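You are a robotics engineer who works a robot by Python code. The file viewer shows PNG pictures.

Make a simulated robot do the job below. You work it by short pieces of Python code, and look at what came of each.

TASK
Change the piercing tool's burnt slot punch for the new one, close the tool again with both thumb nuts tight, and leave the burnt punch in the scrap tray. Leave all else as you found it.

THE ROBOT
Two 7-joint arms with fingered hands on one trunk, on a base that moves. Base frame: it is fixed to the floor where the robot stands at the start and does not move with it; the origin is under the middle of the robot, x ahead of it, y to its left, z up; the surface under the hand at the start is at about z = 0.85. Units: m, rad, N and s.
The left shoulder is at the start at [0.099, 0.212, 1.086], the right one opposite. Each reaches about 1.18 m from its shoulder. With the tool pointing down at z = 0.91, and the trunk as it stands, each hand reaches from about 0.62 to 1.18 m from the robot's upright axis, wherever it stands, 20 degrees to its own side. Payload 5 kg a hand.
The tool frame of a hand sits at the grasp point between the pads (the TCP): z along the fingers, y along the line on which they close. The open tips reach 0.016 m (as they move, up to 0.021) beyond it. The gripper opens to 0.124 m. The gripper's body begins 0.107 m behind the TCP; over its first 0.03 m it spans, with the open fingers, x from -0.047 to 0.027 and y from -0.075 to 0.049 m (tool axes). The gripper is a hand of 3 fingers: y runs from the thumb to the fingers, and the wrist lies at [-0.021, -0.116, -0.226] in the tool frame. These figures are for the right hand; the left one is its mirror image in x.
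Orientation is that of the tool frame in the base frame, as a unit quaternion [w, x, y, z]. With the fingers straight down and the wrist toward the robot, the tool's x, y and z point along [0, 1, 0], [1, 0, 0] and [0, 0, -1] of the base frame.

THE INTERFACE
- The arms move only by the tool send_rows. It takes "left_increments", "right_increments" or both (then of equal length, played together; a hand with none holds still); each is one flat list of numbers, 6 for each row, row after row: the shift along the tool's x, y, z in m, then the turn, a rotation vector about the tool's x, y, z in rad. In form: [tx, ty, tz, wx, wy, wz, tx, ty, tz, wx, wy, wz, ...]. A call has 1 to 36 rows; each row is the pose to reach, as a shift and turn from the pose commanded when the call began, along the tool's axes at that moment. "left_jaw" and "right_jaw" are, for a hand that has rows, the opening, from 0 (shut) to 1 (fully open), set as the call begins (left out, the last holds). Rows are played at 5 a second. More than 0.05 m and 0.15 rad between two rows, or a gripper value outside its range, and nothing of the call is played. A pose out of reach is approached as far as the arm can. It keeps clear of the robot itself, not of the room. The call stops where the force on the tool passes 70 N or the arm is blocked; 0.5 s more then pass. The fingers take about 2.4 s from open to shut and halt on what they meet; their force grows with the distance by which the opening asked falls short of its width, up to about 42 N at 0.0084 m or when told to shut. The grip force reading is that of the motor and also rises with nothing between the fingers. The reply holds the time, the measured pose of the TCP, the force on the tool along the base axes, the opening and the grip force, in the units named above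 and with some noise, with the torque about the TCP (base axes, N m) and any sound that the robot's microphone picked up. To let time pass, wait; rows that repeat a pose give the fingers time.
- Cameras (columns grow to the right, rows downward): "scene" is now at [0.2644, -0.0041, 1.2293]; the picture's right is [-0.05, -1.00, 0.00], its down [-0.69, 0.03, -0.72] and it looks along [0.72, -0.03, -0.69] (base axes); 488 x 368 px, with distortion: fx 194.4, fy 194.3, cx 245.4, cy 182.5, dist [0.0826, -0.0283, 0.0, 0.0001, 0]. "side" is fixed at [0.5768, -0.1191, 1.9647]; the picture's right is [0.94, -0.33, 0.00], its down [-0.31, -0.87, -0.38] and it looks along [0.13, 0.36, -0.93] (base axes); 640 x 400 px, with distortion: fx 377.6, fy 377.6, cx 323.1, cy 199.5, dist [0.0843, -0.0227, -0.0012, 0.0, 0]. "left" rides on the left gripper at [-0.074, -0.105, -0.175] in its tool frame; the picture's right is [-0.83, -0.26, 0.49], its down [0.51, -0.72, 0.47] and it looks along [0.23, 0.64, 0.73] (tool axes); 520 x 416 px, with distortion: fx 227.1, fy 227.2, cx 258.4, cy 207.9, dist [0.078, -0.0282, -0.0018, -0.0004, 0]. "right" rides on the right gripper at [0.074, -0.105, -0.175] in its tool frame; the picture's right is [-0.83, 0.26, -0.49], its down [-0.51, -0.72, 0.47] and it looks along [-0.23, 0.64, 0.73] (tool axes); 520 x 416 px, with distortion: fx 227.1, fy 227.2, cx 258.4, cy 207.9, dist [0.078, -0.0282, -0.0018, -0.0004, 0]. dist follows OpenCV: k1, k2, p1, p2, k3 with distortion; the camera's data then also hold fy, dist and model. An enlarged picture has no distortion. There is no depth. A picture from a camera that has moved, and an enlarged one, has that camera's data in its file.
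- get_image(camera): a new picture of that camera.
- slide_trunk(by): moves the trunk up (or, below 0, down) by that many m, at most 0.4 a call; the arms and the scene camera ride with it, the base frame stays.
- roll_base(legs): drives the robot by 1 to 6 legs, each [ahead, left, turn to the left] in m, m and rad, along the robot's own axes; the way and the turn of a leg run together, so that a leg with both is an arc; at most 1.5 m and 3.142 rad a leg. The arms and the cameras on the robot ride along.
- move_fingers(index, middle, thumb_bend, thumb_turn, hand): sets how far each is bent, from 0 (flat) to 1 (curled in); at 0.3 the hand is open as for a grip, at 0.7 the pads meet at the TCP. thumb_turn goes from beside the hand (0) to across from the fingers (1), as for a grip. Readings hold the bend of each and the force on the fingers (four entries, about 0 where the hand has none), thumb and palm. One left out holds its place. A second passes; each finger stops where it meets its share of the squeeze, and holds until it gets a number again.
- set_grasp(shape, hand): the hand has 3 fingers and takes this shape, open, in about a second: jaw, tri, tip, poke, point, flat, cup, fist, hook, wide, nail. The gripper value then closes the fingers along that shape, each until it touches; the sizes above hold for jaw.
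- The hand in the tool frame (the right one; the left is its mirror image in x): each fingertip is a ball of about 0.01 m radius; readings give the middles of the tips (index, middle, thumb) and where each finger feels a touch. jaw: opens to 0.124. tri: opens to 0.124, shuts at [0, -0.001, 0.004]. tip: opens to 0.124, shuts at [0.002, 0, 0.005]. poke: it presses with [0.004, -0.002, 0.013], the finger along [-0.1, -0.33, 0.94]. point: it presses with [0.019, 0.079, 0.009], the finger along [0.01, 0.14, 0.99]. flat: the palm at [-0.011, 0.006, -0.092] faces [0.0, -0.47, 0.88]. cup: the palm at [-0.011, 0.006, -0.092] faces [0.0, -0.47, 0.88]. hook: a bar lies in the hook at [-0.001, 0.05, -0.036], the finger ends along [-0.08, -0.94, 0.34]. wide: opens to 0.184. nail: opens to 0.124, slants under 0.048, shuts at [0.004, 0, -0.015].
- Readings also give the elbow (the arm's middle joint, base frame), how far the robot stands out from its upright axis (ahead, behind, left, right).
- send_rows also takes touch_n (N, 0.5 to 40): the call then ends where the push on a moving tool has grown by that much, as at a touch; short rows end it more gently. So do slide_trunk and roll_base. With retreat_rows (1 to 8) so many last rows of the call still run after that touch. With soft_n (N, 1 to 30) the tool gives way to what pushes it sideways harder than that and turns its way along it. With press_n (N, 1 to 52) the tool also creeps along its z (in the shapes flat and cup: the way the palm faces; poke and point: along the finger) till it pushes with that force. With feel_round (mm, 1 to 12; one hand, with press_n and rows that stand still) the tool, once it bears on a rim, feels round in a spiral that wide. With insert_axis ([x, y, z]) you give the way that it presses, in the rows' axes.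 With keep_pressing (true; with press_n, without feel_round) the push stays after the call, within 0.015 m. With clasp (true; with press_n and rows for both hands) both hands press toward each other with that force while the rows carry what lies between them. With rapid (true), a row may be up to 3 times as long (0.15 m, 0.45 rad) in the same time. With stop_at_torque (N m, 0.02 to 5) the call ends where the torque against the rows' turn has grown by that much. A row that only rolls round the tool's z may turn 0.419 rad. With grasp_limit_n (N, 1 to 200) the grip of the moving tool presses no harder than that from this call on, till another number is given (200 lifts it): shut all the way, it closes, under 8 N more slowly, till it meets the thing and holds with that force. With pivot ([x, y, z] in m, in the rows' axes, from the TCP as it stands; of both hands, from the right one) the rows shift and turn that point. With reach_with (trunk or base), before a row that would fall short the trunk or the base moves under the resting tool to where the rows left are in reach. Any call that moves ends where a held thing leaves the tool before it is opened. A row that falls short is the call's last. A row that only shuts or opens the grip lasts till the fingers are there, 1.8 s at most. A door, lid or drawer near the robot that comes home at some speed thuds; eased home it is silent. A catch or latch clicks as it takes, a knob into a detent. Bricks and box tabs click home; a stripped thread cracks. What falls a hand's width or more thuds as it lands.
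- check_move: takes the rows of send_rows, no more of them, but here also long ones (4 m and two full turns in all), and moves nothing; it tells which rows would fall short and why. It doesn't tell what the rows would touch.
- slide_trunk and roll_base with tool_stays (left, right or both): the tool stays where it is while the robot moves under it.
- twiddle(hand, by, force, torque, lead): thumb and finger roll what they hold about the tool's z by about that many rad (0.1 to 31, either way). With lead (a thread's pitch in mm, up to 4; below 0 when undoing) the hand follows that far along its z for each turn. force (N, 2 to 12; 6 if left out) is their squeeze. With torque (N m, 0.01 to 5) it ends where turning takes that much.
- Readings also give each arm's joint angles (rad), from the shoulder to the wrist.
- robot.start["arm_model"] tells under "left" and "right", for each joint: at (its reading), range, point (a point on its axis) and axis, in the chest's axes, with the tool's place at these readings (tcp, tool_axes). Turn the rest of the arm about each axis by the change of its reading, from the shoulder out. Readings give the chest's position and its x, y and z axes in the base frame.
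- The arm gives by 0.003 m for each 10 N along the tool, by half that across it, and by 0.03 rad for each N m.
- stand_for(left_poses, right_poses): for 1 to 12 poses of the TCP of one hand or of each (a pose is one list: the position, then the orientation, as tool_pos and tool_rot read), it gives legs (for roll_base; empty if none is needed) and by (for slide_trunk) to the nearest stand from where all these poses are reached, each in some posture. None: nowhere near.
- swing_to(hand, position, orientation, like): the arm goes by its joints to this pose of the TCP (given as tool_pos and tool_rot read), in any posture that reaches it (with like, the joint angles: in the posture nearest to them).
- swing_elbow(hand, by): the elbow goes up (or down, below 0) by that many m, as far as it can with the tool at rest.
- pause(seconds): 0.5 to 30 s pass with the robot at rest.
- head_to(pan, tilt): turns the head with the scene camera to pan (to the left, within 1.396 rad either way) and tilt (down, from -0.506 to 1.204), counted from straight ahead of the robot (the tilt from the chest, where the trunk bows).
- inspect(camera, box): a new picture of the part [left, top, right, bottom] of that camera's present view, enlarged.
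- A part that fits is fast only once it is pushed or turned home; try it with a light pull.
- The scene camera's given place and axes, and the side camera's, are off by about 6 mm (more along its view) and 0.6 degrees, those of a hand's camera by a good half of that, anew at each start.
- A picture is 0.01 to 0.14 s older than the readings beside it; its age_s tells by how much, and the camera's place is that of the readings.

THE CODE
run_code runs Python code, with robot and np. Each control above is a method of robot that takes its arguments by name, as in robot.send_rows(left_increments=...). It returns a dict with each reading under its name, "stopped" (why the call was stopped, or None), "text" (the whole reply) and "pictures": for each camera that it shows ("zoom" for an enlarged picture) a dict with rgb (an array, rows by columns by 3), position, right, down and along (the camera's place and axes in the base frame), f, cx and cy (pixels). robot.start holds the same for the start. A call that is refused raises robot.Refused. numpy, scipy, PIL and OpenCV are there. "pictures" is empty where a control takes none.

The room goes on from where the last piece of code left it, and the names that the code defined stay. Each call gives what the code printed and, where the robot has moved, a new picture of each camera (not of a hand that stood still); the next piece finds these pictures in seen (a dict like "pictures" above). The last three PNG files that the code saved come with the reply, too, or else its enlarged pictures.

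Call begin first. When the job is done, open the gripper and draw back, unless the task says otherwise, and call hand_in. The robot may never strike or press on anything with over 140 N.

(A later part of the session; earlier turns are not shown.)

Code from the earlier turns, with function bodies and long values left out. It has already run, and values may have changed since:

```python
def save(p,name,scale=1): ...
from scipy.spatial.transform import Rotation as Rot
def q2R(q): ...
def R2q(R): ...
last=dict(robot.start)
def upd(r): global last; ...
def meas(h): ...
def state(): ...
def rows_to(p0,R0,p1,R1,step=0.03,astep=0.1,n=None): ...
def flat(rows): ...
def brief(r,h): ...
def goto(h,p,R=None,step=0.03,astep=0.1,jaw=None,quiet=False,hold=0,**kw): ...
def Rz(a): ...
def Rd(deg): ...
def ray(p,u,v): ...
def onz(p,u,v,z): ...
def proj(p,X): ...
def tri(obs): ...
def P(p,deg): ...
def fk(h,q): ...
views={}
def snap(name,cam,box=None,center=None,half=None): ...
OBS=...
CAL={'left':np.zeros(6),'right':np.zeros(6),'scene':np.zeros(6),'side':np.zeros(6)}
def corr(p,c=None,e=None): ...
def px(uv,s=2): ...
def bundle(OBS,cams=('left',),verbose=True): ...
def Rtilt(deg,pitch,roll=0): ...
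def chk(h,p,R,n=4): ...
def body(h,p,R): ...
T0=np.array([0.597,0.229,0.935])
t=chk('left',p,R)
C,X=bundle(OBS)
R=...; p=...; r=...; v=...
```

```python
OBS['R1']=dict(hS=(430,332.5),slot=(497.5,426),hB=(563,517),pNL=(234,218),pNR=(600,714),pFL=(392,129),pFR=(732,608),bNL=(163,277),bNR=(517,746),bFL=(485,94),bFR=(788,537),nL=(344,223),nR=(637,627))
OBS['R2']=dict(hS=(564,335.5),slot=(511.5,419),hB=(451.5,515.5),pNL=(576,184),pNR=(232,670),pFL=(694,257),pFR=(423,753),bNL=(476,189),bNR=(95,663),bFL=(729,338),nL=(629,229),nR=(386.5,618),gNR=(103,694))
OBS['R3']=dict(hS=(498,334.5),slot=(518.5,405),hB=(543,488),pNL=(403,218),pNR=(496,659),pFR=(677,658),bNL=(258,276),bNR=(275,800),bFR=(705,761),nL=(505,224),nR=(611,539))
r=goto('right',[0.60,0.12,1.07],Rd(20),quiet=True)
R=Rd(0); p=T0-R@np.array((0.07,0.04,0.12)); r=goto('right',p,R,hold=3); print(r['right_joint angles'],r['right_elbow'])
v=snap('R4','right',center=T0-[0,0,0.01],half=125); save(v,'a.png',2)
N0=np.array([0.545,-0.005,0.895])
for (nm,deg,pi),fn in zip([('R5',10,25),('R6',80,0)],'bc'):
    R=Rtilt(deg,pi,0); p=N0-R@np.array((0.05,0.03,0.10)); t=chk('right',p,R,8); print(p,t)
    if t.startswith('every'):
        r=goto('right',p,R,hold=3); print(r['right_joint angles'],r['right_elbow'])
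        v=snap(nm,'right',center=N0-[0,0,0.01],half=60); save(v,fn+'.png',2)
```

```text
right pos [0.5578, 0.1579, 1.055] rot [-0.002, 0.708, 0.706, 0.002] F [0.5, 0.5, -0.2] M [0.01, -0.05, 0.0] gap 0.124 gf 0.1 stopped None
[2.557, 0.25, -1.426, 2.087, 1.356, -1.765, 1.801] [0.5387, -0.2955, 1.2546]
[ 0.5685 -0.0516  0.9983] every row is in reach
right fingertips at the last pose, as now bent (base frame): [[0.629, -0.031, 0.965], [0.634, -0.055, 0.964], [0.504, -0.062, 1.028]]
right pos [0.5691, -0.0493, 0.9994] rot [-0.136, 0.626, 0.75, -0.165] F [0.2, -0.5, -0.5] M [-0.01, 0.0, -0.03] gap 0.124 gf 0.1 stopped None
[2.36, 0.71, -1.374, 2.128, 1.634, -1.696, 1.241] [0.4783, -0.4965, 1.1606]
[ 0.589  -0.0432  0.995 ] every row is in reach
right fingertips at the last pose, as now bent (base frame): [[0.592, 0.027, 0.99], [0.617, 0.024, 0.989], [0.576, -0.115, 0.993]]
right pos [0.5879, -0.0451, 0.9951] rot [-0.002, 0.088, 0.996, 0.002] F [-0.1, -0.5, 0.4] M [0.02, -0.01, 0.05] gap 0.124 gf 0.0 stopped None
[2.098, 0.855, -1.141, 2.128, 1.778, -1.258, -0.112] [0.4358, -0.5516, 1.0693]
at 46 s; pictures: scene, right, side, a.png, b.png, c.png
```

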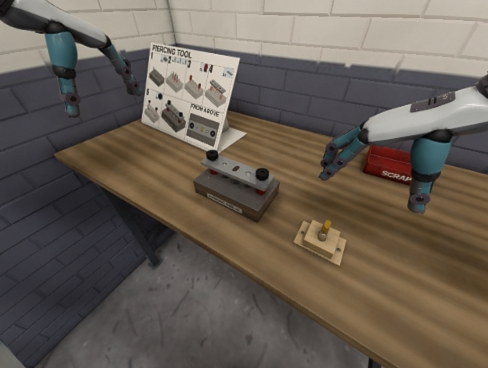

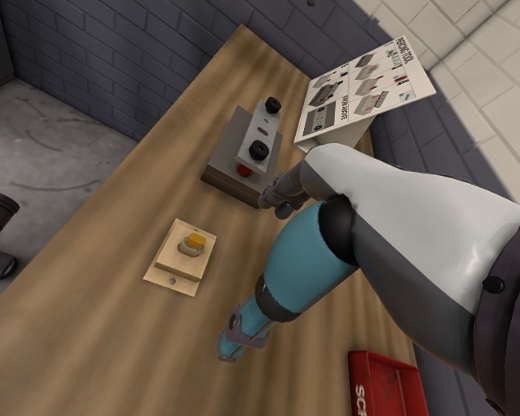

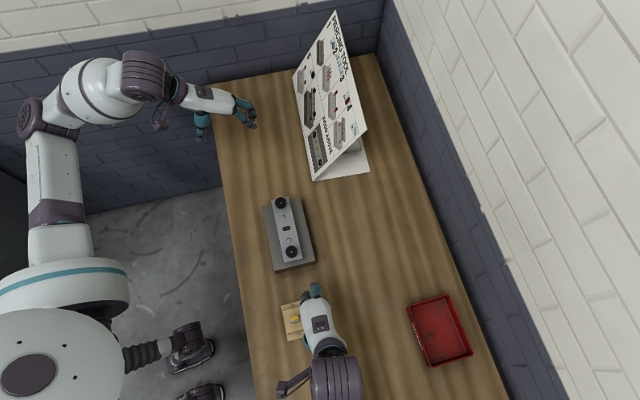

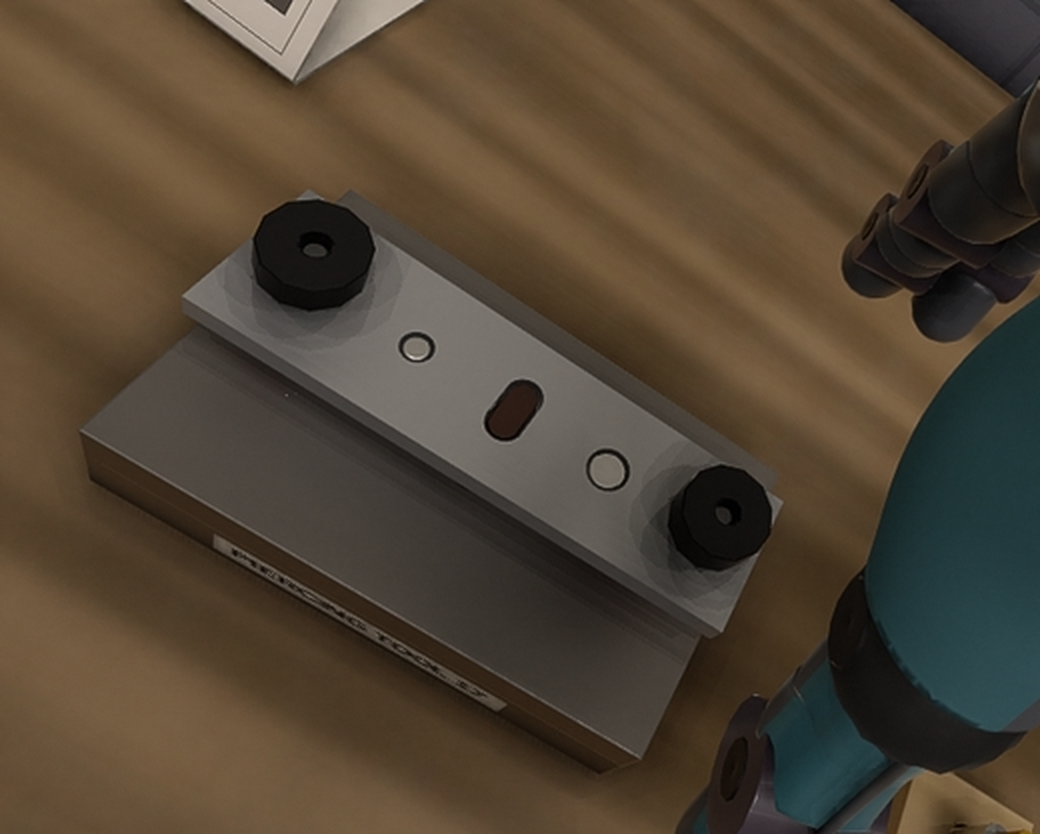

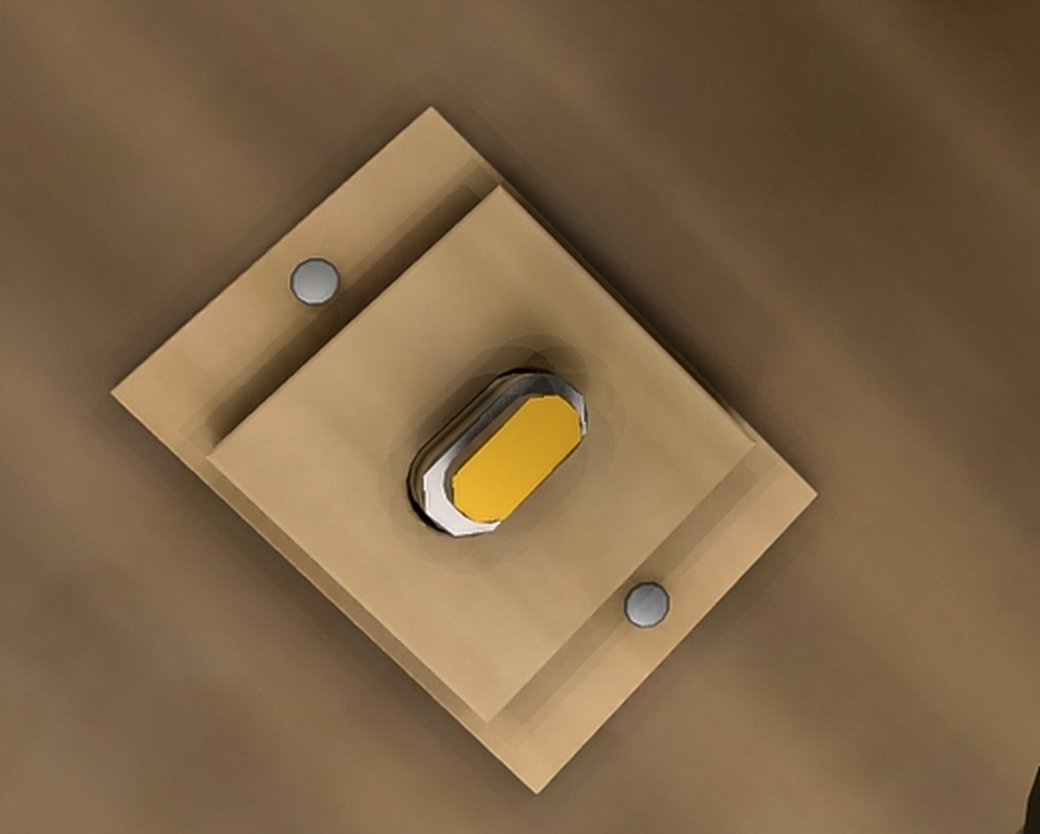

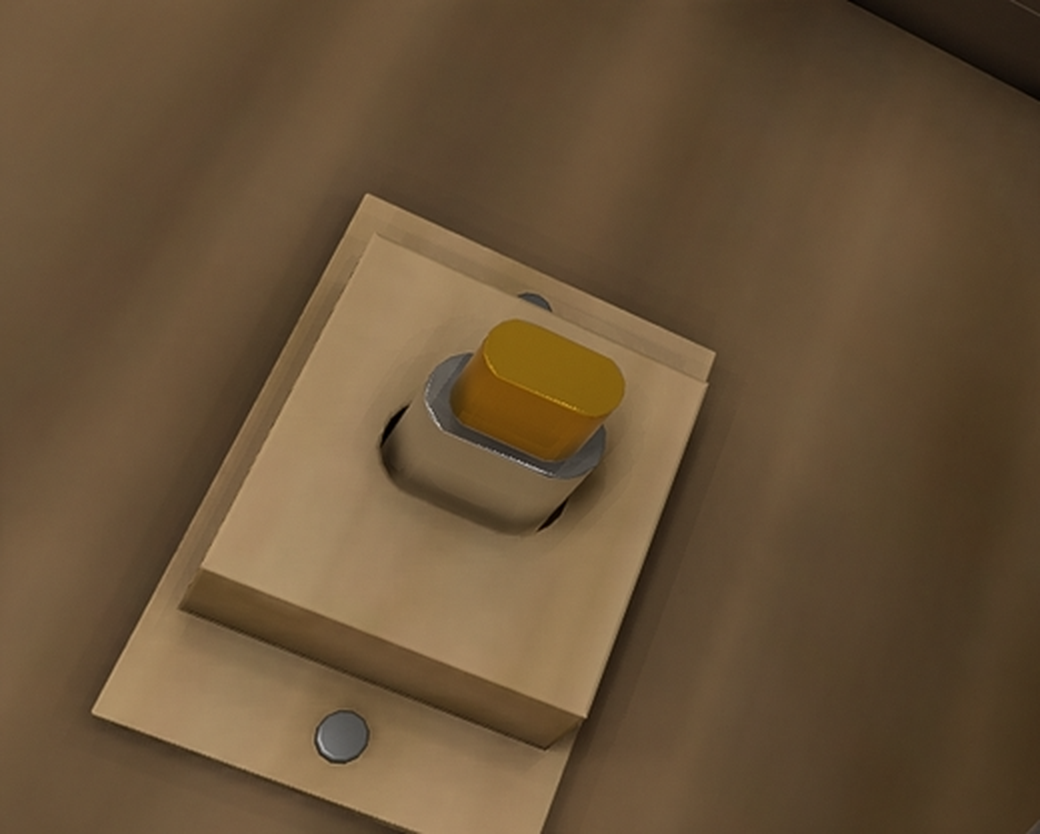

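```python
OBS['R4']=dict(hS=(416.5,347),slot=(514,409.5),hB=(608,469.5),pNL=(182,296),pNR=(722,632),pFL=(309,190),pFR=(783,502),bNL=(80,431),bNR=(641,757),bFL=(350,190),gNR=(600,773),nL=(316,244),nR=(727,512))
OBS['R5']=dict(scL=(315,281),scR=(647,604),wFL=(431,106),wNL=(110,393),wFR=(818,494),wNR=(537,794),kFL=(500,185),kNL=(207,458),kFR=(757,442),kNR=(488,722),np=(519,458))
OBS['R6']=dict(scR=(342,736),wFL=(716,352),wNL=(367,193),wNR=(92,712),kFL=(709,384),kNL=(374,234),kFR=(586,718),kNR=(202,567),np=(554,367))
C,X=bundle(OBS,cams=('left','right')); CAL.update(C)
def V(n): return corr(views[n])
ax=X['nL']-X['nR']; print('tool yaw',np.degrees(np.arctan2(-ax[0],ax[1])),np.linalg.norm(ax))
for a,b in [('pNL','pNR'),('pFL','pFR'),('bNL','bNR'),('bFL','bFR'),('hS','hB'),('wNL','wNR'),('wFL','wFR'),('kNL','kNR'),('kFL','kFR')]:
    ax=X[a]-X[b]; print(a,np.degrees(np.arctan2(-ax[0],ax[1])),np.linalg.norm(ax))
```

```text
rms 0.6328786508906445 max 2.6380999738113076
left [-0.002  -0.0006  0.0053 -0.003   0.0037  0.0047] +- [0.0007 0.0008 0.0012 0.0021 0.0017 0.0017]
right [ 0.0025 -0.0022 -0.0037 -0.0003  0.0038  0.0021] +- [0.0009 0.0007 0.0012 0.0021 0.002  0.0018]
[[ 0.0002  0.0001  0.0006 -0.0002 -0.0007  0.0015]
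 [-0.0004 -0.0001 -0.0001  0.0016 -0.0002  0.0013]
 [ 0.     -0.0006  0.0001  0.0014  0.0002 -0.0003]
 [ 0.0004 -0.0003 -0.0001  0.0006  0.0017 -0.0025]
 [-0.0002  0.0006 -0.     -0.0027 -0.0004 -0.0008]
 [-0.0001  0.0005 -0.0003 -0.0013 -0.0002  0.0008]
 [ 0.0003  0.0004  0.0003 -0.0014  0.0018 -0.0011]
 [ 0.     -0.0003 -0.0004  0.0005  0.0004  0.0014]
 [ 0.0001 -0.      0.0004  0.0004  0.0006  0.0001]
 [-0.0002  0.0003 -0.0004 -0.0024 -0.0017 -0.0012]
 [ 0.0001 -0.0003  0.0002  0.002   0.0012  0.0007]
 [-0.0003 -0.0001 -0.0002  0.0006 -0.0025  0.0003]]
bFL [0.6673 0.322  0.8945] [0.0006 0.0006 0.0008]
bFR [0.6474 0.1239 0.8945] [0.0005 0.0005 0.0008]
bNL [0.5488 0.334  0.8943] [0.0005 0.0005 0.0008]
bNR [0.529  0.1359 0.8945] [0.0004 0.0005 0.0007]
gNR [0.5287 0.1359 0.8506] [0.0004 0.0005 0.0008]
hB [0.5946 0.1933 0.9367] [0.0004 0.0004 0.0007]
hS [0.6019 0.2649 0.9366] [0.0004 0.0004 0.0007]
kFL [0.5768 0.0205 0.8738] [0.0005 0.0006 0.0011]
kFR [ 0.5709 -0.0388  0.8736] [0.0006 0.0007 0.001 ]
kNL [0.5173 0.0262 0.8739] [0.0005 0.0006 0.001 ]
kNR [ 0.5115 -0.0329  0.8738] [0.0006 0.0007 0.001 ]
nL [0.6056 0.3026 0.9575] [0.0004 0.0004 0.0007]
nR [0.5906 0.1556 0.9575] [0.0004 0.0004 0.0007]
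np [ 0.544  -0.0064  0.9151] [0.0005 0.0006 0.001 ]
pFL [0.6337 0.321  0.9363] [0.0005 0.0005 0.0007]
pFR [0.6146 0.1321 0.9366] [0.0004 0.0005 0.0007]
pNL [0.5819 0.3261 0.9365] [0.0004 0.0005 0.0007]
pNR [0.563  0.1374 0.9368] [0.0004 0.0005 0.0007]
scL [0.5479 0.0326 0.8544] [0.0005 0.0006 0.0009]
scR [ 0.5402 -0.0448  0.8537] [0.0006 0.0007 0.0011]
slot [0.5981 0.2291 0.9367] [0.0004 0.0004 0.0007]
wFL [0.5823 0.038  0.8528] [0.0005 0.0006 0.0009]
wNL [0.5152 0.0447 0.8524] [0.0005 0.0006 0.0008]
wNR [ 0.5057 -0.0502  0.853 ] [0.0006 0.0008 0.0011]
tool yaw -5.806702227598364 0.1477775356506304
pNL -5.707534183239455 0.18969780963945912
pFL -5.760707025129208 0.18979700492022758
bNL -5.7045865210683235 0.19905573698022258
bFL -5.739517433066345 0.1990781155388572
hS -5.820675400760716 0.07190362673054917
wNL -5.6760718119588205 0.0953786391258506
Traceback (most recent call last):
  File "code16", line 9, in <module>
    ax=X[a]-X[b]; print(a,np.degrees(np.arctan2(-ax[0],ax[1])),np.linalg.norm(ax))
            ~^^^
KeyError: 'wFR'
at 46 s; pictures: none, as the robot has not moved
```

```python
YAW=-5.73
ex=Rz(np.radians(YAW))@np.array([1,0,0.]); ey=Rz(np.radians(YAW))@np.array([0,1,0.]); ez=np.array([0,0,1.])
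CEN=np.array([0.5981,0.2291,0]); SL=CEN+0.074*ey; SR=CEN-0.074*ey
r=goto('right',[0.59,0.10,1.04],Rd(45)); 
def setjaw(h,j,n=1,**kw):
    return upd(robot.send_rows(**{h+'_increments':[0.]*6*n,h+'_jaw':j},**kw))
for sh in ['tri','jaw','tip']:
    r=upd(robot.set_grasp(shape=sh,hand='right')); print(sh,r['right_finger_gap'],r['right_fingertips'])
    for j in [0.45,0.35,0.25,0.16,0.08]:
        r=setjaw('right',j,2); print(j,r['right_finger_gap'],r['right_fingertips'],r['right_bend'])
r=setjaw('right',0.4,2); print(r['text'])
```

```text
right pos [0.5913, 0.1033, 1.0379] rot [-0.001, 0.383, 0.924, -0.004] F [0.0, -0.4, -0.5] M [0.02, -0.03, -0.02] gap 0.124 gf 0.1 stopped None
tri 0.122 [[0.0124, 0.0708, 0.004], [-0.0131, 0.0717, 0.0052], [0.0003, -0.0716, 0.0021]]
0.45 0.0545 [[0.0118, 0.0386, 0.0047], [-0.0116, 0.0371, 0.0061], [0.0002, -0.0389, 0.0039]] [0.52, 0.52, 0.53, 1.0]
0.35 0.0424 [[0.0116, 0.0324, 0.0041], [-0.0113, 0.0305, 0.0054], [-0.0005, -0.0303, 0.0039]] [0.56, 0.56, 0.57, 1.0]
0.25 0.0289 [[0.0119, 0.0248, 0.0045], [-0.0123, 0.0245, 0.0047], [0.0, -0.0247, 0.0031]] [0.6, 0.6, 0.6, 1.0]
0.16 0.0208 [[0.012, 0.0203, 0.004], [-0.0122, 0.0198, 0.005], [-0.0002, -0.02, 0.0029]] [0.64, 0.63, 0.64, 1.0]
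0.08 0.0083 [[0.0121, 0.0127, 0.0041], [-0.0123, 0.012, 0.0041], [0.0005, -0.0105, 0.0028]] [0.68, 0.69, 0.68, 1.0]
jaw 0.1185 [[0.0092, 0.0644, 0.0064], [-0.0158, 0.0676, 0.0065], [-0.0001, -0.0707, 0.0034]]
0.45 0.0551 [[0.008, 0.0356, 0.0044], [-0.0156, 0.0374, 0.0047], [0.0005, -0.0396, 0.0042]] [0.52, 0.52, 0.52, 1.0]
0.35 0.0439 [[0.0075, 0.0311, 0.005], [-0.0159, 0.0308, 0.0052], [0.0001, -0.0321, 0.0026]] [0.56, 0.56, 0.55, 1.0]
0.25 0.0297 [[0.0078, 0.025, 0.0053], [-0.0165, 0.0252, 0.0055], [-0.0007, -0.0265, 0.0044]] [0.6, 0.6, 0.6, 1.0]
0.16 0.0201 [[0.0086, 0.0192, 0.0054], [-0.0164, 0.0193, 0.0044], [-0.0009, -0.0214, 0.0048]] [0.64, 0.64, 0.64, 1.0]
0.08 0.0096 [[0.009, 0.0101, 0.0027], [-0.015, 0.0108, 0.0034], [-0.0006, -0.0061, -0.0002]] [0.71, 0.7, 0.67, 1.0]
tip 0.1152 [[0.0005, 0.0695, 0.0031], [-0.0133, -0.0061, -0.0533], [-0.0001, -0.0711, 0.002]]
0.45 0.0557 [[0.0005, 0.0378, 0.0052], [-0.0128, -0.0043, -0.0572], [-0.0002, -0.0384, 0.0036]] [0.51, 0.93, 0.53, 1.0]
0.35 0.042 [[0.0011, 0.031, 0.0047], [-0.0128, -0.0045, -0.0566], [-0.0013, -0.0315, 0.0043]] [0.55, 0.93, 0.57, 1.0]
0.25 0.0292 [[0.0018, 0.0263, 0.0061], [-0.0128, -0.0045, -0.0566], [-0.0004, -0.0269, 0.0041]] [0.58, 0.93, 0.6, 1.0]
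0.16 0.0198 [[0.003, 0.0176, 0.0048], [-0.0133, -0.0038, -0.0572], [-0.0001, -0.0184, 0.004]] [0.64, 0.93, 0.64, 1.0]
0.08 0.01 [[0.0031, 0.0129, 0.0041], [-0.0128, -0.0042, -0.0564], [0.0001, -0.0146, 0.003]] [0.66, 0.93, 0.67, 1.0]
time_s: 73.5
left_tool_pos: [0.5286, 0.5016, 1.081]
left_tool_rot: [0.001, 0.708, 0.706, 0.001]
left_ft_force: [0.0, 0.5, -0.6]
left_mean force: [-0.05, 0.04, -0.03]
left_moment: [-0.03, 0.0, 0.02]
left_finger_gap: 0.1237
left_finger_force: 0.1
left_shape: jaw
left_bend: [0.3, 0.3, 0.3, 0.97]
left_finger forces: [0.1, 0.0, 0.0, 0.0, 0.0, 0.1]
left_fingertips: [[-0.0095, 0.0709, 0.0042], [0.0163, 0.0714, 0.0046], [0.0004, -0.0723, 0.0018]]
left_joint angles: [0.009, 1.422, 1.237, 2.18, 1.52, -1.573, 0.466]
left_elbow: [0.0838, 0.6917, 1.0582]
right_tool_pos: [0.5906, 0.1009, 1.0388]
right_tool_rot: [-0.001, 0.383, 0.924, -0.004]
right_ft_force: [-0.1, -0.5, -0.2]
right_mean force: [0.21, -0.1, 0.02]
right_moment: [-0.02, -0.01, -0.02]
right_finger_gap: 0.0486
right_finger_force: 0.1
right_shape: tip
right_bend: [0.53, 0.93, 0.54, 1.0]
right_finger forces: [0.1, 0.0, 0.0, 0.0, 0.0, 0.1]
right_fingertips: [[-0.0004, 0.0344, 0.0055], [-0.0128, -0.0042, -0.0564], [-0.0005, -0.0362, 0.003]]
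right_joint angles: [2.302, 0.527, -1.283, 2.131, 1.356, -1.382, 0.855]
right_elbow: [0.525, -0.4239, 1.1542]
right joints allow a turn about the tool's z of: [2.443, -3.665]
trunk travel left (down, up): [-0.285, 0.278]
robot x, y, heading: [-0.0039, -0.0019, -0.0]
stands out: [0.648, 0.296, 0.77, 0.505]
chest position: [0.0812, 0.0006, 1.1073]
chest axes: [[0.8123, 0.0, -0.5833], [0.0, 1.0, 0.0], [0.5833, 0.0, 0.8123]]
head pan, tilt: [0.45, 0.75]
at 74 s; pictures: scene, right, side
```

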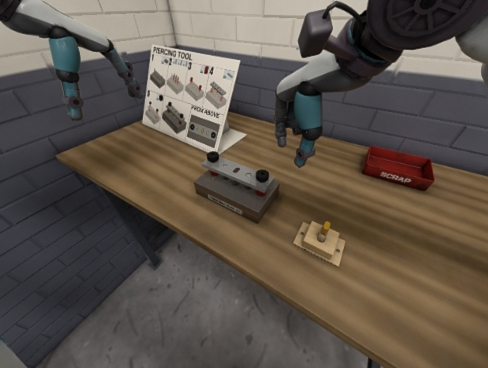

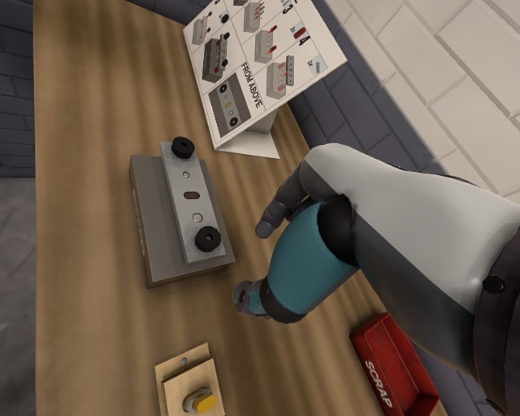

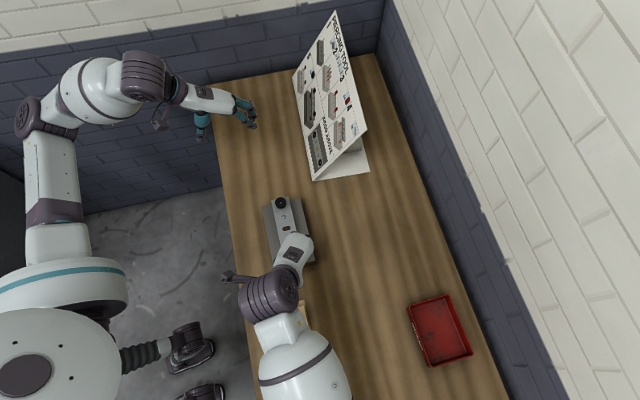

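```python
def hgt(view,uv_top,uv_bot,ztop):
    P=onz(V(view),*px(uv_top),ztop); zs=np.linspace(ztop-0.07,ztop+0.07,1401)
    e=[np.linalg.norm(proj(V(view),[P[0],P[1],z])-px(uv_bot)) for z in zs]; i=int(np.argmin(e)); return P,zs[i],e[i]
print('head',hgt('L6n',(441,474),(503,568),0.9575))
print('plate',hgt('L6n',(731,710),(781,783),0.9366))
print('studL',tri([(V('R1'),*px((346,224))),(V('L3'),*px((609,652))),(V('L5'),*px((362,589))),(V('L2'),*px((385,608)))]))
print('studR',tri([(V('R1'),*px((636,623))),(V('R2'),*px((385,622))),(V('L5'),*px((743.5,240.5)))]))
for uv in [(362,415),(441,474),(560,241),(615,253)]: print(np.linalg.norm((onz(V('L6n'),*px(uv),0.9575)-X['nL'])[:2]))
def avg(h,n=3):
    ps=[];Rs=[]
    for i in range(n):
        upd(robot.pause(seconds=0.5)); p,R=meas(h); ps.append(p);Rs.append(R)
    p=np.mean(ps,0); R=Rot.from_matrix(np.array(Rs)).mean().as_matrix()
    last[h+'_tool_pos']=list(p); last[h+'_tool_rot']=R2q(R)
    return p,R
def fine(h,p,R,tol=0.0004,it=3,n=2):
    for i in range(it+1):
        p0,R0=avg(h,n); e=np.array(p)-p0; w=Rot.from_matrix(R@R0.T).as_rotvec()
        if (np.linalg.norm(e)<tol and np.linalg.norm(w)<0.005) or i==it: break
        goto(h,p,R,quiet=True,hold=1)
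    print('fine',h,p0,'err',e*1000,'rot',w,'F',last[h+'_mean force'])
R=Rd(45)
goto('right',SR+[0,0,0.99],R,hold=1); fine('right',SR+[0,0,0.99],R)
v=snap('t','right',center=SR+[0,0,0.965],half=70); save(v,'a.png',2)
```

```text
head (array([0.6063, 0.3167, 0.9575]), np.float64(0.9445), np.float64(2.153846964414502))
plate (array([0.5823, 0.3249, 0.9366]), np.float64(0.9266), np.float64(0.3922821000887186))
studL (array([0.6062, 0.3031, 0.9521]), [0.0018, 0.0005, 0.0013, 0.0004])
studR (array([0.591 , 0.1555, 0.9513]), [0.0011, 0.0003, 0.0012])
0.015877776983481032
0.01416159164838335
0.016879063873967575
0.016524574663190933
right pos [0.5898, 0.154, 0.9884] rot [0.002, 0.383, 0.924, -0.001] F [-0.9, -0.3, 0.9] M [0.02, -0.02, 0.01] gap 0.0486 gf 0.1 stopped None
fine right [0.5917 0.1546 0.9909] err [-0.9882  0.8697 -0.85  ] rot [ 0.0029 -0.0034 -0.0103] F [0.13, -0.42, -0.11]
at 80 s; pictures: scene, right, side, a.png
```

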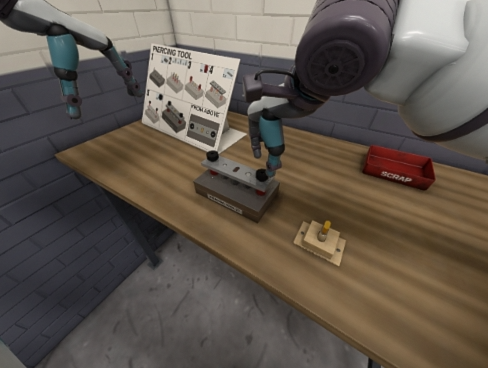

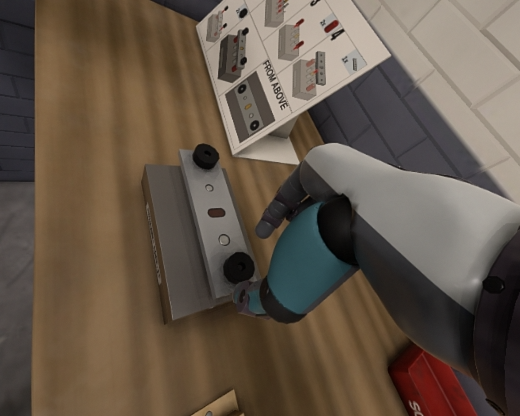

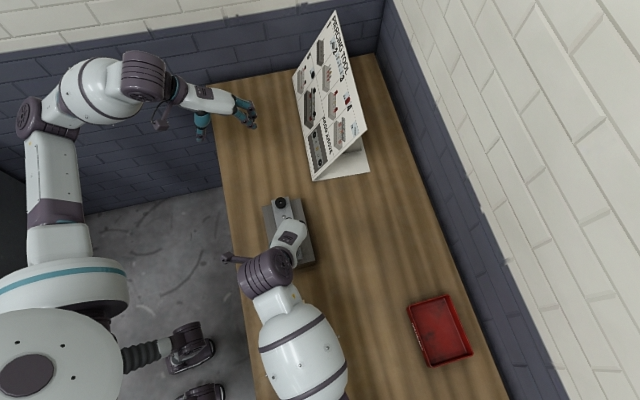

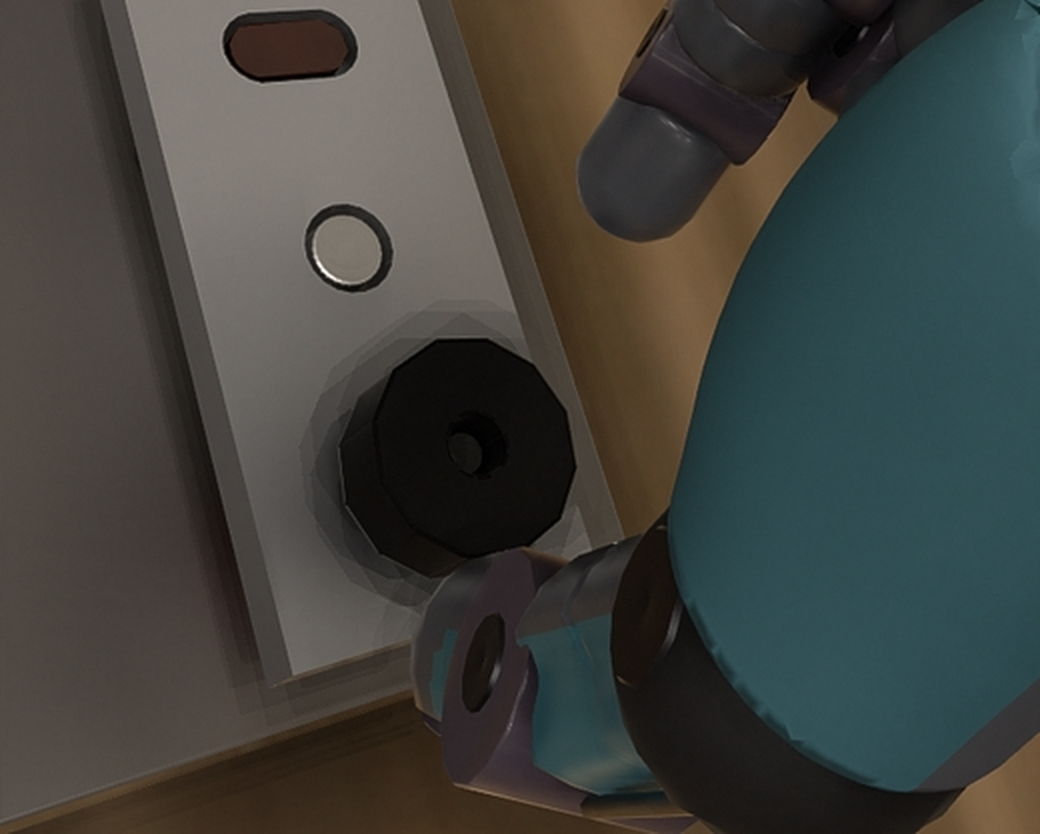

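```python
def shift(h,d,w=(0,0,0),n=1,hold=1,**kw):
    p0,R0=meas(h); row=np.r_[R0.T@np.array(d,float),R0.T@np.array(w,float)]
    rows=[row*(i+1)/n for i in range(n)]+[row]*hold
    return upd(robot.send_rows(**{h+'_increments':flat(rows)},**kw))
pt=SR+[0,0,0.99]
def rep(h,pt,R,tag=''):
    p0,R0=meas(h); print(tag,(p0-pt)*1000,Rot.from_matrix(R0@R.T).as_rotvec()*1000,last[h+'_joint angles'],last['chest position'])
for i in range(3): state(); rep('right',pt,R,'still')
for d in [(-0.0005,0,0),(-0.0005,0,0),(0,0.0005,0),(0,0.0005,0),(0,0,-0.001),(0,0,-0.001),(0.001,0,0),(-0.001,0,0)]:
    shift('right',d); state(); rep('right',pt,R,str(d))
```

```text
still [ 0.9882 -0.8697  0.8   ] [-2.9296  3.3779 10.275 ] [2.262, 0.422, -1.351, 2.1, 1.248, -1.353, 0.916] [0.081, -0.0013, 1.105]
still [ 0.9882 -0.8697  0.8   ] [-2.9296  3.3779 10.275 ] [2.262, 0.422, -1.351, 2.1, 1.248, -1.353, 0.916] [0.081, -0.0013, 1.105]
still [ 0.9882 -0.8697  0.8   ] [-2.9296  3.3779 10.275 ] [2.262, 0.422, -1.351, 2.1, 1.248, -1.353, 0.916] [0.081, -0.0013, 1.105]
(-0.0005, 0, 0) [ 0.9882 -0.8697  0.8   ] [-2.9296  3.3779 10.275 ] [2.262, 0.422, -1.351, 2.1, 1.248, -1.353, 0.916] [0.081, -0.0013, 1.105]
(-0.0005, 0, 0) [-0.9118 -0.0697  1.1   ] [-2.9296  3.3779 10.275 ] [2.264, 0.421, -1.349, 2.101, 1.246, -1.354, 0.92] [0.081, -0.0013, 1.105]
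(0, 0.0005, 0) [-0.7118  0.7303  0.2   ] [-2.9296  3.3779 10.275 ] [2.264, 0.419, -1.351, 2.098, 1.246, -1.354, 0.92] [0.081, -0.0013, 1.105]
(0, 0.0005, 0) [-0.7118  0.7303  0.2   ] [-2.9296  3.3779 10.275 ] [2.264, 0.419, -1.351, 2.098, 1.246, -1.354, 0.92] [0.081, -0.0013, 1.105]
(0, 0, -0.001) [-0.7118  0.7303  0.2   ] [-2.9296  3.3779 10.275 ] [2.264, 0.419, -1.351, 2.098, 1.246, -1.354, 0.92] [0.081, -0.0013, 1.105]
(0, 0, -0.001) [ 0.1882  0.3303 -0.9   ] [-2.9296  3.3779 10.275 ] [2.26, 0.419, -1.351, 2.1, 1.243, -1.353, 0.92] [0.081, -0.0013, 1.105]
(0.001, 0, 0) [ 1.6882  0.1303 -0.7   ] [-2.9296  3.3779 10.275 ] [2.26, 0.419, -1.351, 2.096, 1.243, -1.353, 0.916] [0.081, -0.0013, 1.105]
(-0.001, 0, 0) [-0.7118  1.1303 -1.1   ] [-2.9296  3.3779 10.275 ] [2.26, 0.419, -1.351, 2.1, 1.243, -1.354, 0.92] [0.081, -0.0013, 1.105]
at 90 s; pictures: scene, side
```

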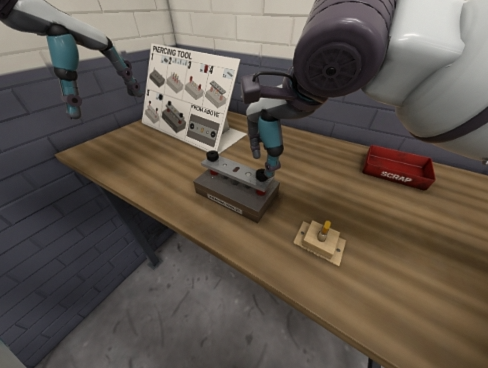

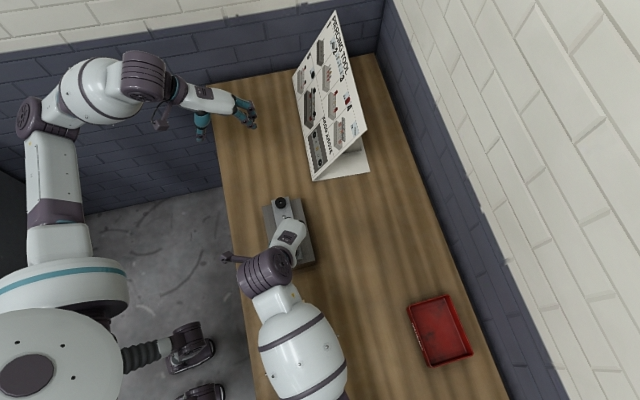

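```python
def skew(v): return np.array([[0,-v[2],v[1]],[v[2],0,-v[0]],[-v[1],v[0],0]])
RM=np.diag([0.0006**2]*3+[0.004**2]*3)
TR={}
def treset(h,keepR=False):
    p,R=meas(h)
    if keepR and h in TR:
        P=RM.copy(); P[3:,3:]=TR[h]['P'][3:,3:]+np.eye(3)*0.001**2; R=TR[h]['R']
    else: P=RM.copy()
    TR[h]=dict(p=p,R=R,P=P,lp=p.copy(),lq=list(last[h+'_tool_rot']))
def tupd(h):
    t=TR[h]; p,R=meas(h); idx=[]
    if np.linalg.norm(p-t['lp'])>1e-6: idx+=[0,1,2]
    if list(last[h+'_tool_rot'])!=t['lq']: idx+=[3,4,5]
    t['lp']=p.copy(); t['lq']=list(last[h+'_tool_rot'])
    y=np.r_[p-t['p'],Rot.from_matrix(R@t['R'].T).as_rotvec()]; t['y']=y
    if not idx: return
    if np.linalg.norm(y[:3])>0.005 or np.linalg.norm(y[3:])>0.03:
        print('tracker reset',y); treset(h); return
    H=np.eye(6)[idx]; K=t['P']@H.T@np.linalg.inv(H@t['P']@H.T+H@RM@H.T); dx=K@y[idx]
    t['p']=t['p']+dx[:3]; t['R']=Rot.from_rotvec(dx[3:]).as_matrix()@t['R']; t['P']=(np.eye(6)-K@H)@t['P']
def mv(h,p=None,R=None,step=0.03,astep=0.1,jaw=None,hold=2,learn=True,quiet=False,**kw):
    t=TR[h]; p=t['p'] if p is None else np.array(p,float); R=t['R'] if R is None else R
    rows=rows_to(t['p'],t['R'],p,R,step,astep)
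    if len(rows)+hold>36: rows=rows_to(t['p'],t['R'],p,R,n=36-hold)
    rows=rows+[rows[-1]]*hold
    a={h+'_increments':flat(rows)}
    if jaw is not None: a[h+'_jaw']=jaw
    a.update(kw); r=upd(robot.send_rows(**a))
    d=p-t['p']
    if r['stopped'] or any(k in kw for k in('press_n','soft_n')):
        t['R']=R if np.linalg.norm(Rot.from_matrix(R@t['R'].T).as_rotvec())<0.02 else meas(h)[1]
        treset(h,keepR=True)
    else:
        F=np.eye(6); F[:3,3:]=-skew(d); t['P']=F@t['P']@F.T+np.diag([(0.0001+0.001*np.linalg.norm(d))**2]*3+[0.0005**2]*3)
        t['p']=p.copy(); t['R']=R
        if learn and hold>0: tupd(h)
    if not quiet:
        pm,Rm=meas(h)
        print(h,'est',TR[h]['p'],'meas',pm,'rerr',np.round(Rot.from_matrix(Rm@R.T).as_rotvec()*1000,1),'F',r.get(h+'_mean force',r[h+'_ft_force']),'M',r[h+'_moment'],'gap',r[h+'_finger_gap'],'gf',r[h+'_finger_force'],'stop',r['stopped'])
    return r
def extra(r):
    keys=('time_s','left_','right_','trunk','robot x','stands','chest','head')
    for l in r['text'].split('\n'):
        if not l.startswith(keys): print('  >',l)
treset('left'); treset('right')
R=Rd(45)
for z in [0.995,0.985,0.978,0.972]: mv('right',SR+[0,0,z],R)
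r=mv('right',SR+[0,0,0.9555],R,step=0.005,touch_n=4)
print(r['right_fingertips'],r['right_finger forces'])
v=snap('t','right',center=SR+[0,0,0.955],half=60); save(v,'a.png',2)
v=snap('t2','scene',center=SR+[0,0,0.955],half=42); save(v,'b.png',2)
```

```text
right est [0.5908 0.1552 0.9949] meas [0.591  0.1549 0.9949] rerr [ 0.3 -4.5 -7.6] F [0.31, -0.36, 0.35] M [0.02, -0.01, 0.0] gap 0.0486 gf 0.1 stop None
right est [0.5906 0.1555 0.9851] meas [0.5905 0.1556 0.9854] rerr [-1.5 -3.7 -7.6] F [-0.04, -0.42, 0.08] M [-0.01, 0.01, 0.02] gap 0.0486 gf 0.0 stop None
right est [0.5908 0.1556 0.978 ] meas [0.5911 0.1561 0.978 ] rerr [-2.9  3.4  3.2] F [0.19, -0.36, -0.08] M [-0.02, -0.01, 0.01] gap 0.0486 gf 0.1 stop None
right est [0.5904 0.1553 0.9721] meas [0.5895 0.1547 0.9725] rerr [-2.9  3.4  3.2] F [0.08, 0.07, -0.41] M [0.03, -0.03, 0.02] gap 0.0486 gf 0.0 stop None
right est [0.5909 0.1555 0.9554] meas [0.5917 0.1556 0.955 ] rerr [-2.9  3.4  3.2] F [0.3, 0.34, -0.06] M [-0.01, 0.05, 0.01] gap 0.0486 gf 0.0 stop None
[[-0.0004, 0.0344, 0.0055], [-0.0128, -0.0042, -0.0564], [-0.0005, -0.0362, 0.003]] [0.1, 0.0, 0.1, 0.1, 0.0, 0.0]
at 94 s; pictures: scene, right, side, a.png, b.png
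```

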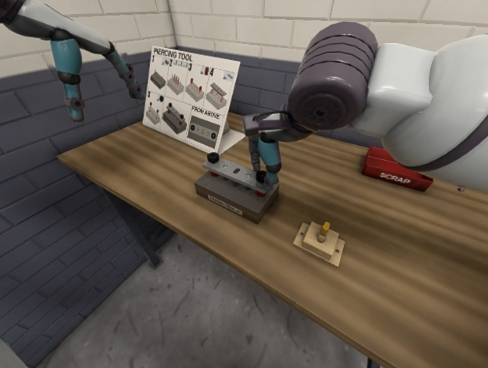

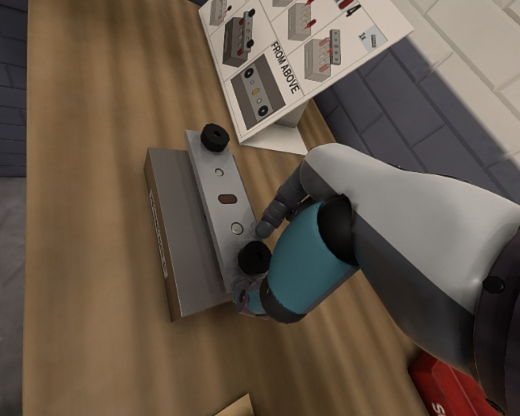

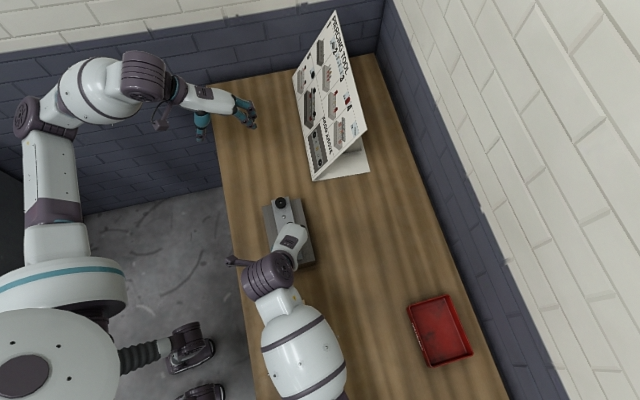

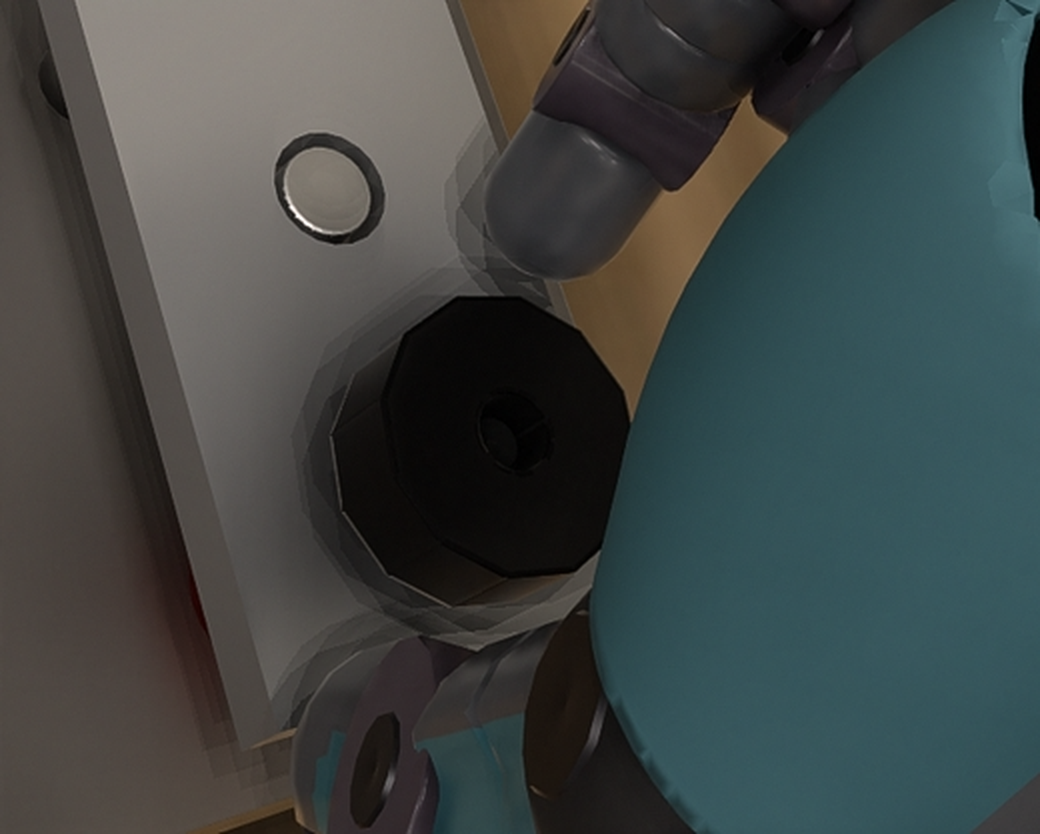

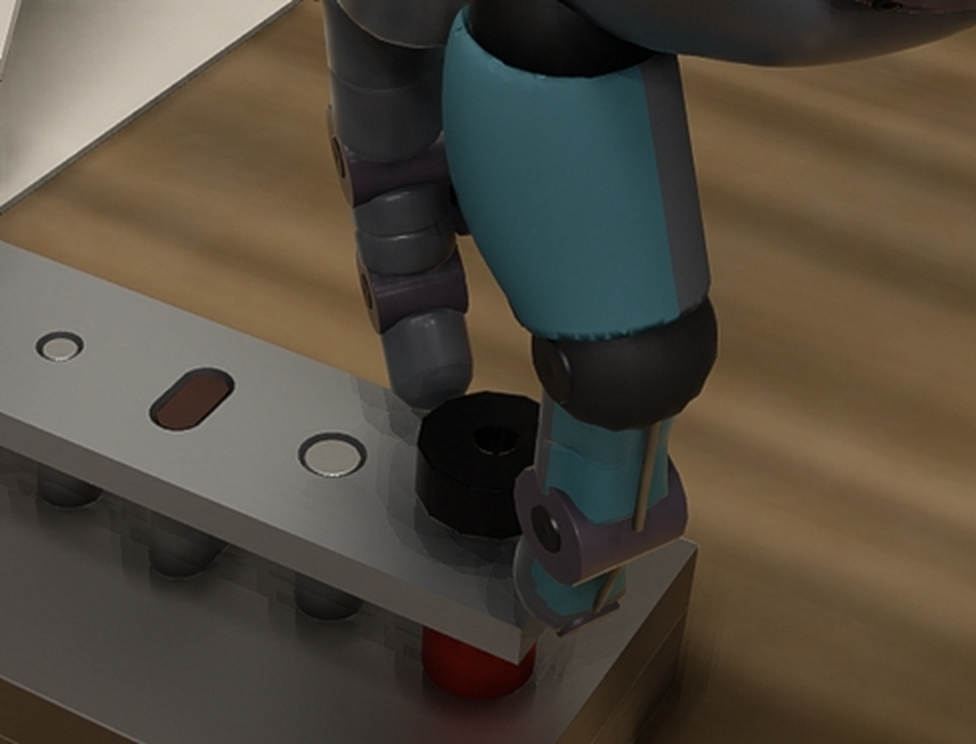

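```python
def nut_top(view,uv,xy):
    o,d=ray(V(view),*px(uv)); t=((np.array(xy[:2])-o[:2])@d[:2])/(d[:2]@d[:2]); P=o+t*d; return P
print(nut_top('t',(515,432),SR))
r=upd(robot.twiddle(hand='right',by=-6.28,force=8,lead=-1.0)); brief(r,'right'); extra(r); print(r['right_fingertips'],r['time_s'])
print([k for k in r if k not in robot.start])
v=snap('t','right',center=SR+[0,0,0.955],half=60); save(v,'a.png',2)
v=snap('t2','scene',center=SR+[0,0,0.955],half=42); save(v,'b.png',2)
```

```text
[0.5908 0.1549 0.9585]
right pos [0.5889, 0.1546, 0.9575] rot [-0.002, 0.922, -0.386, 0.004] F [-0.5, -0.1, -0.3] M [-0.01, -0.01, 0.01] gap 0.0577 gf 0.0 stopped None
  > fingers rolled: -6.283
  > strokes: 3
[[-0.0004, 0.0392, 0.0054], [-0.0117, -0.005, -0.0571], [-0.0002, -0.041, 0.0027]] 127.2
['left_mean force', 'right_mean force', 'fingers rolled', 'strokes']
at 127 s; pictures: scene, right, side, a.png, b.png
```

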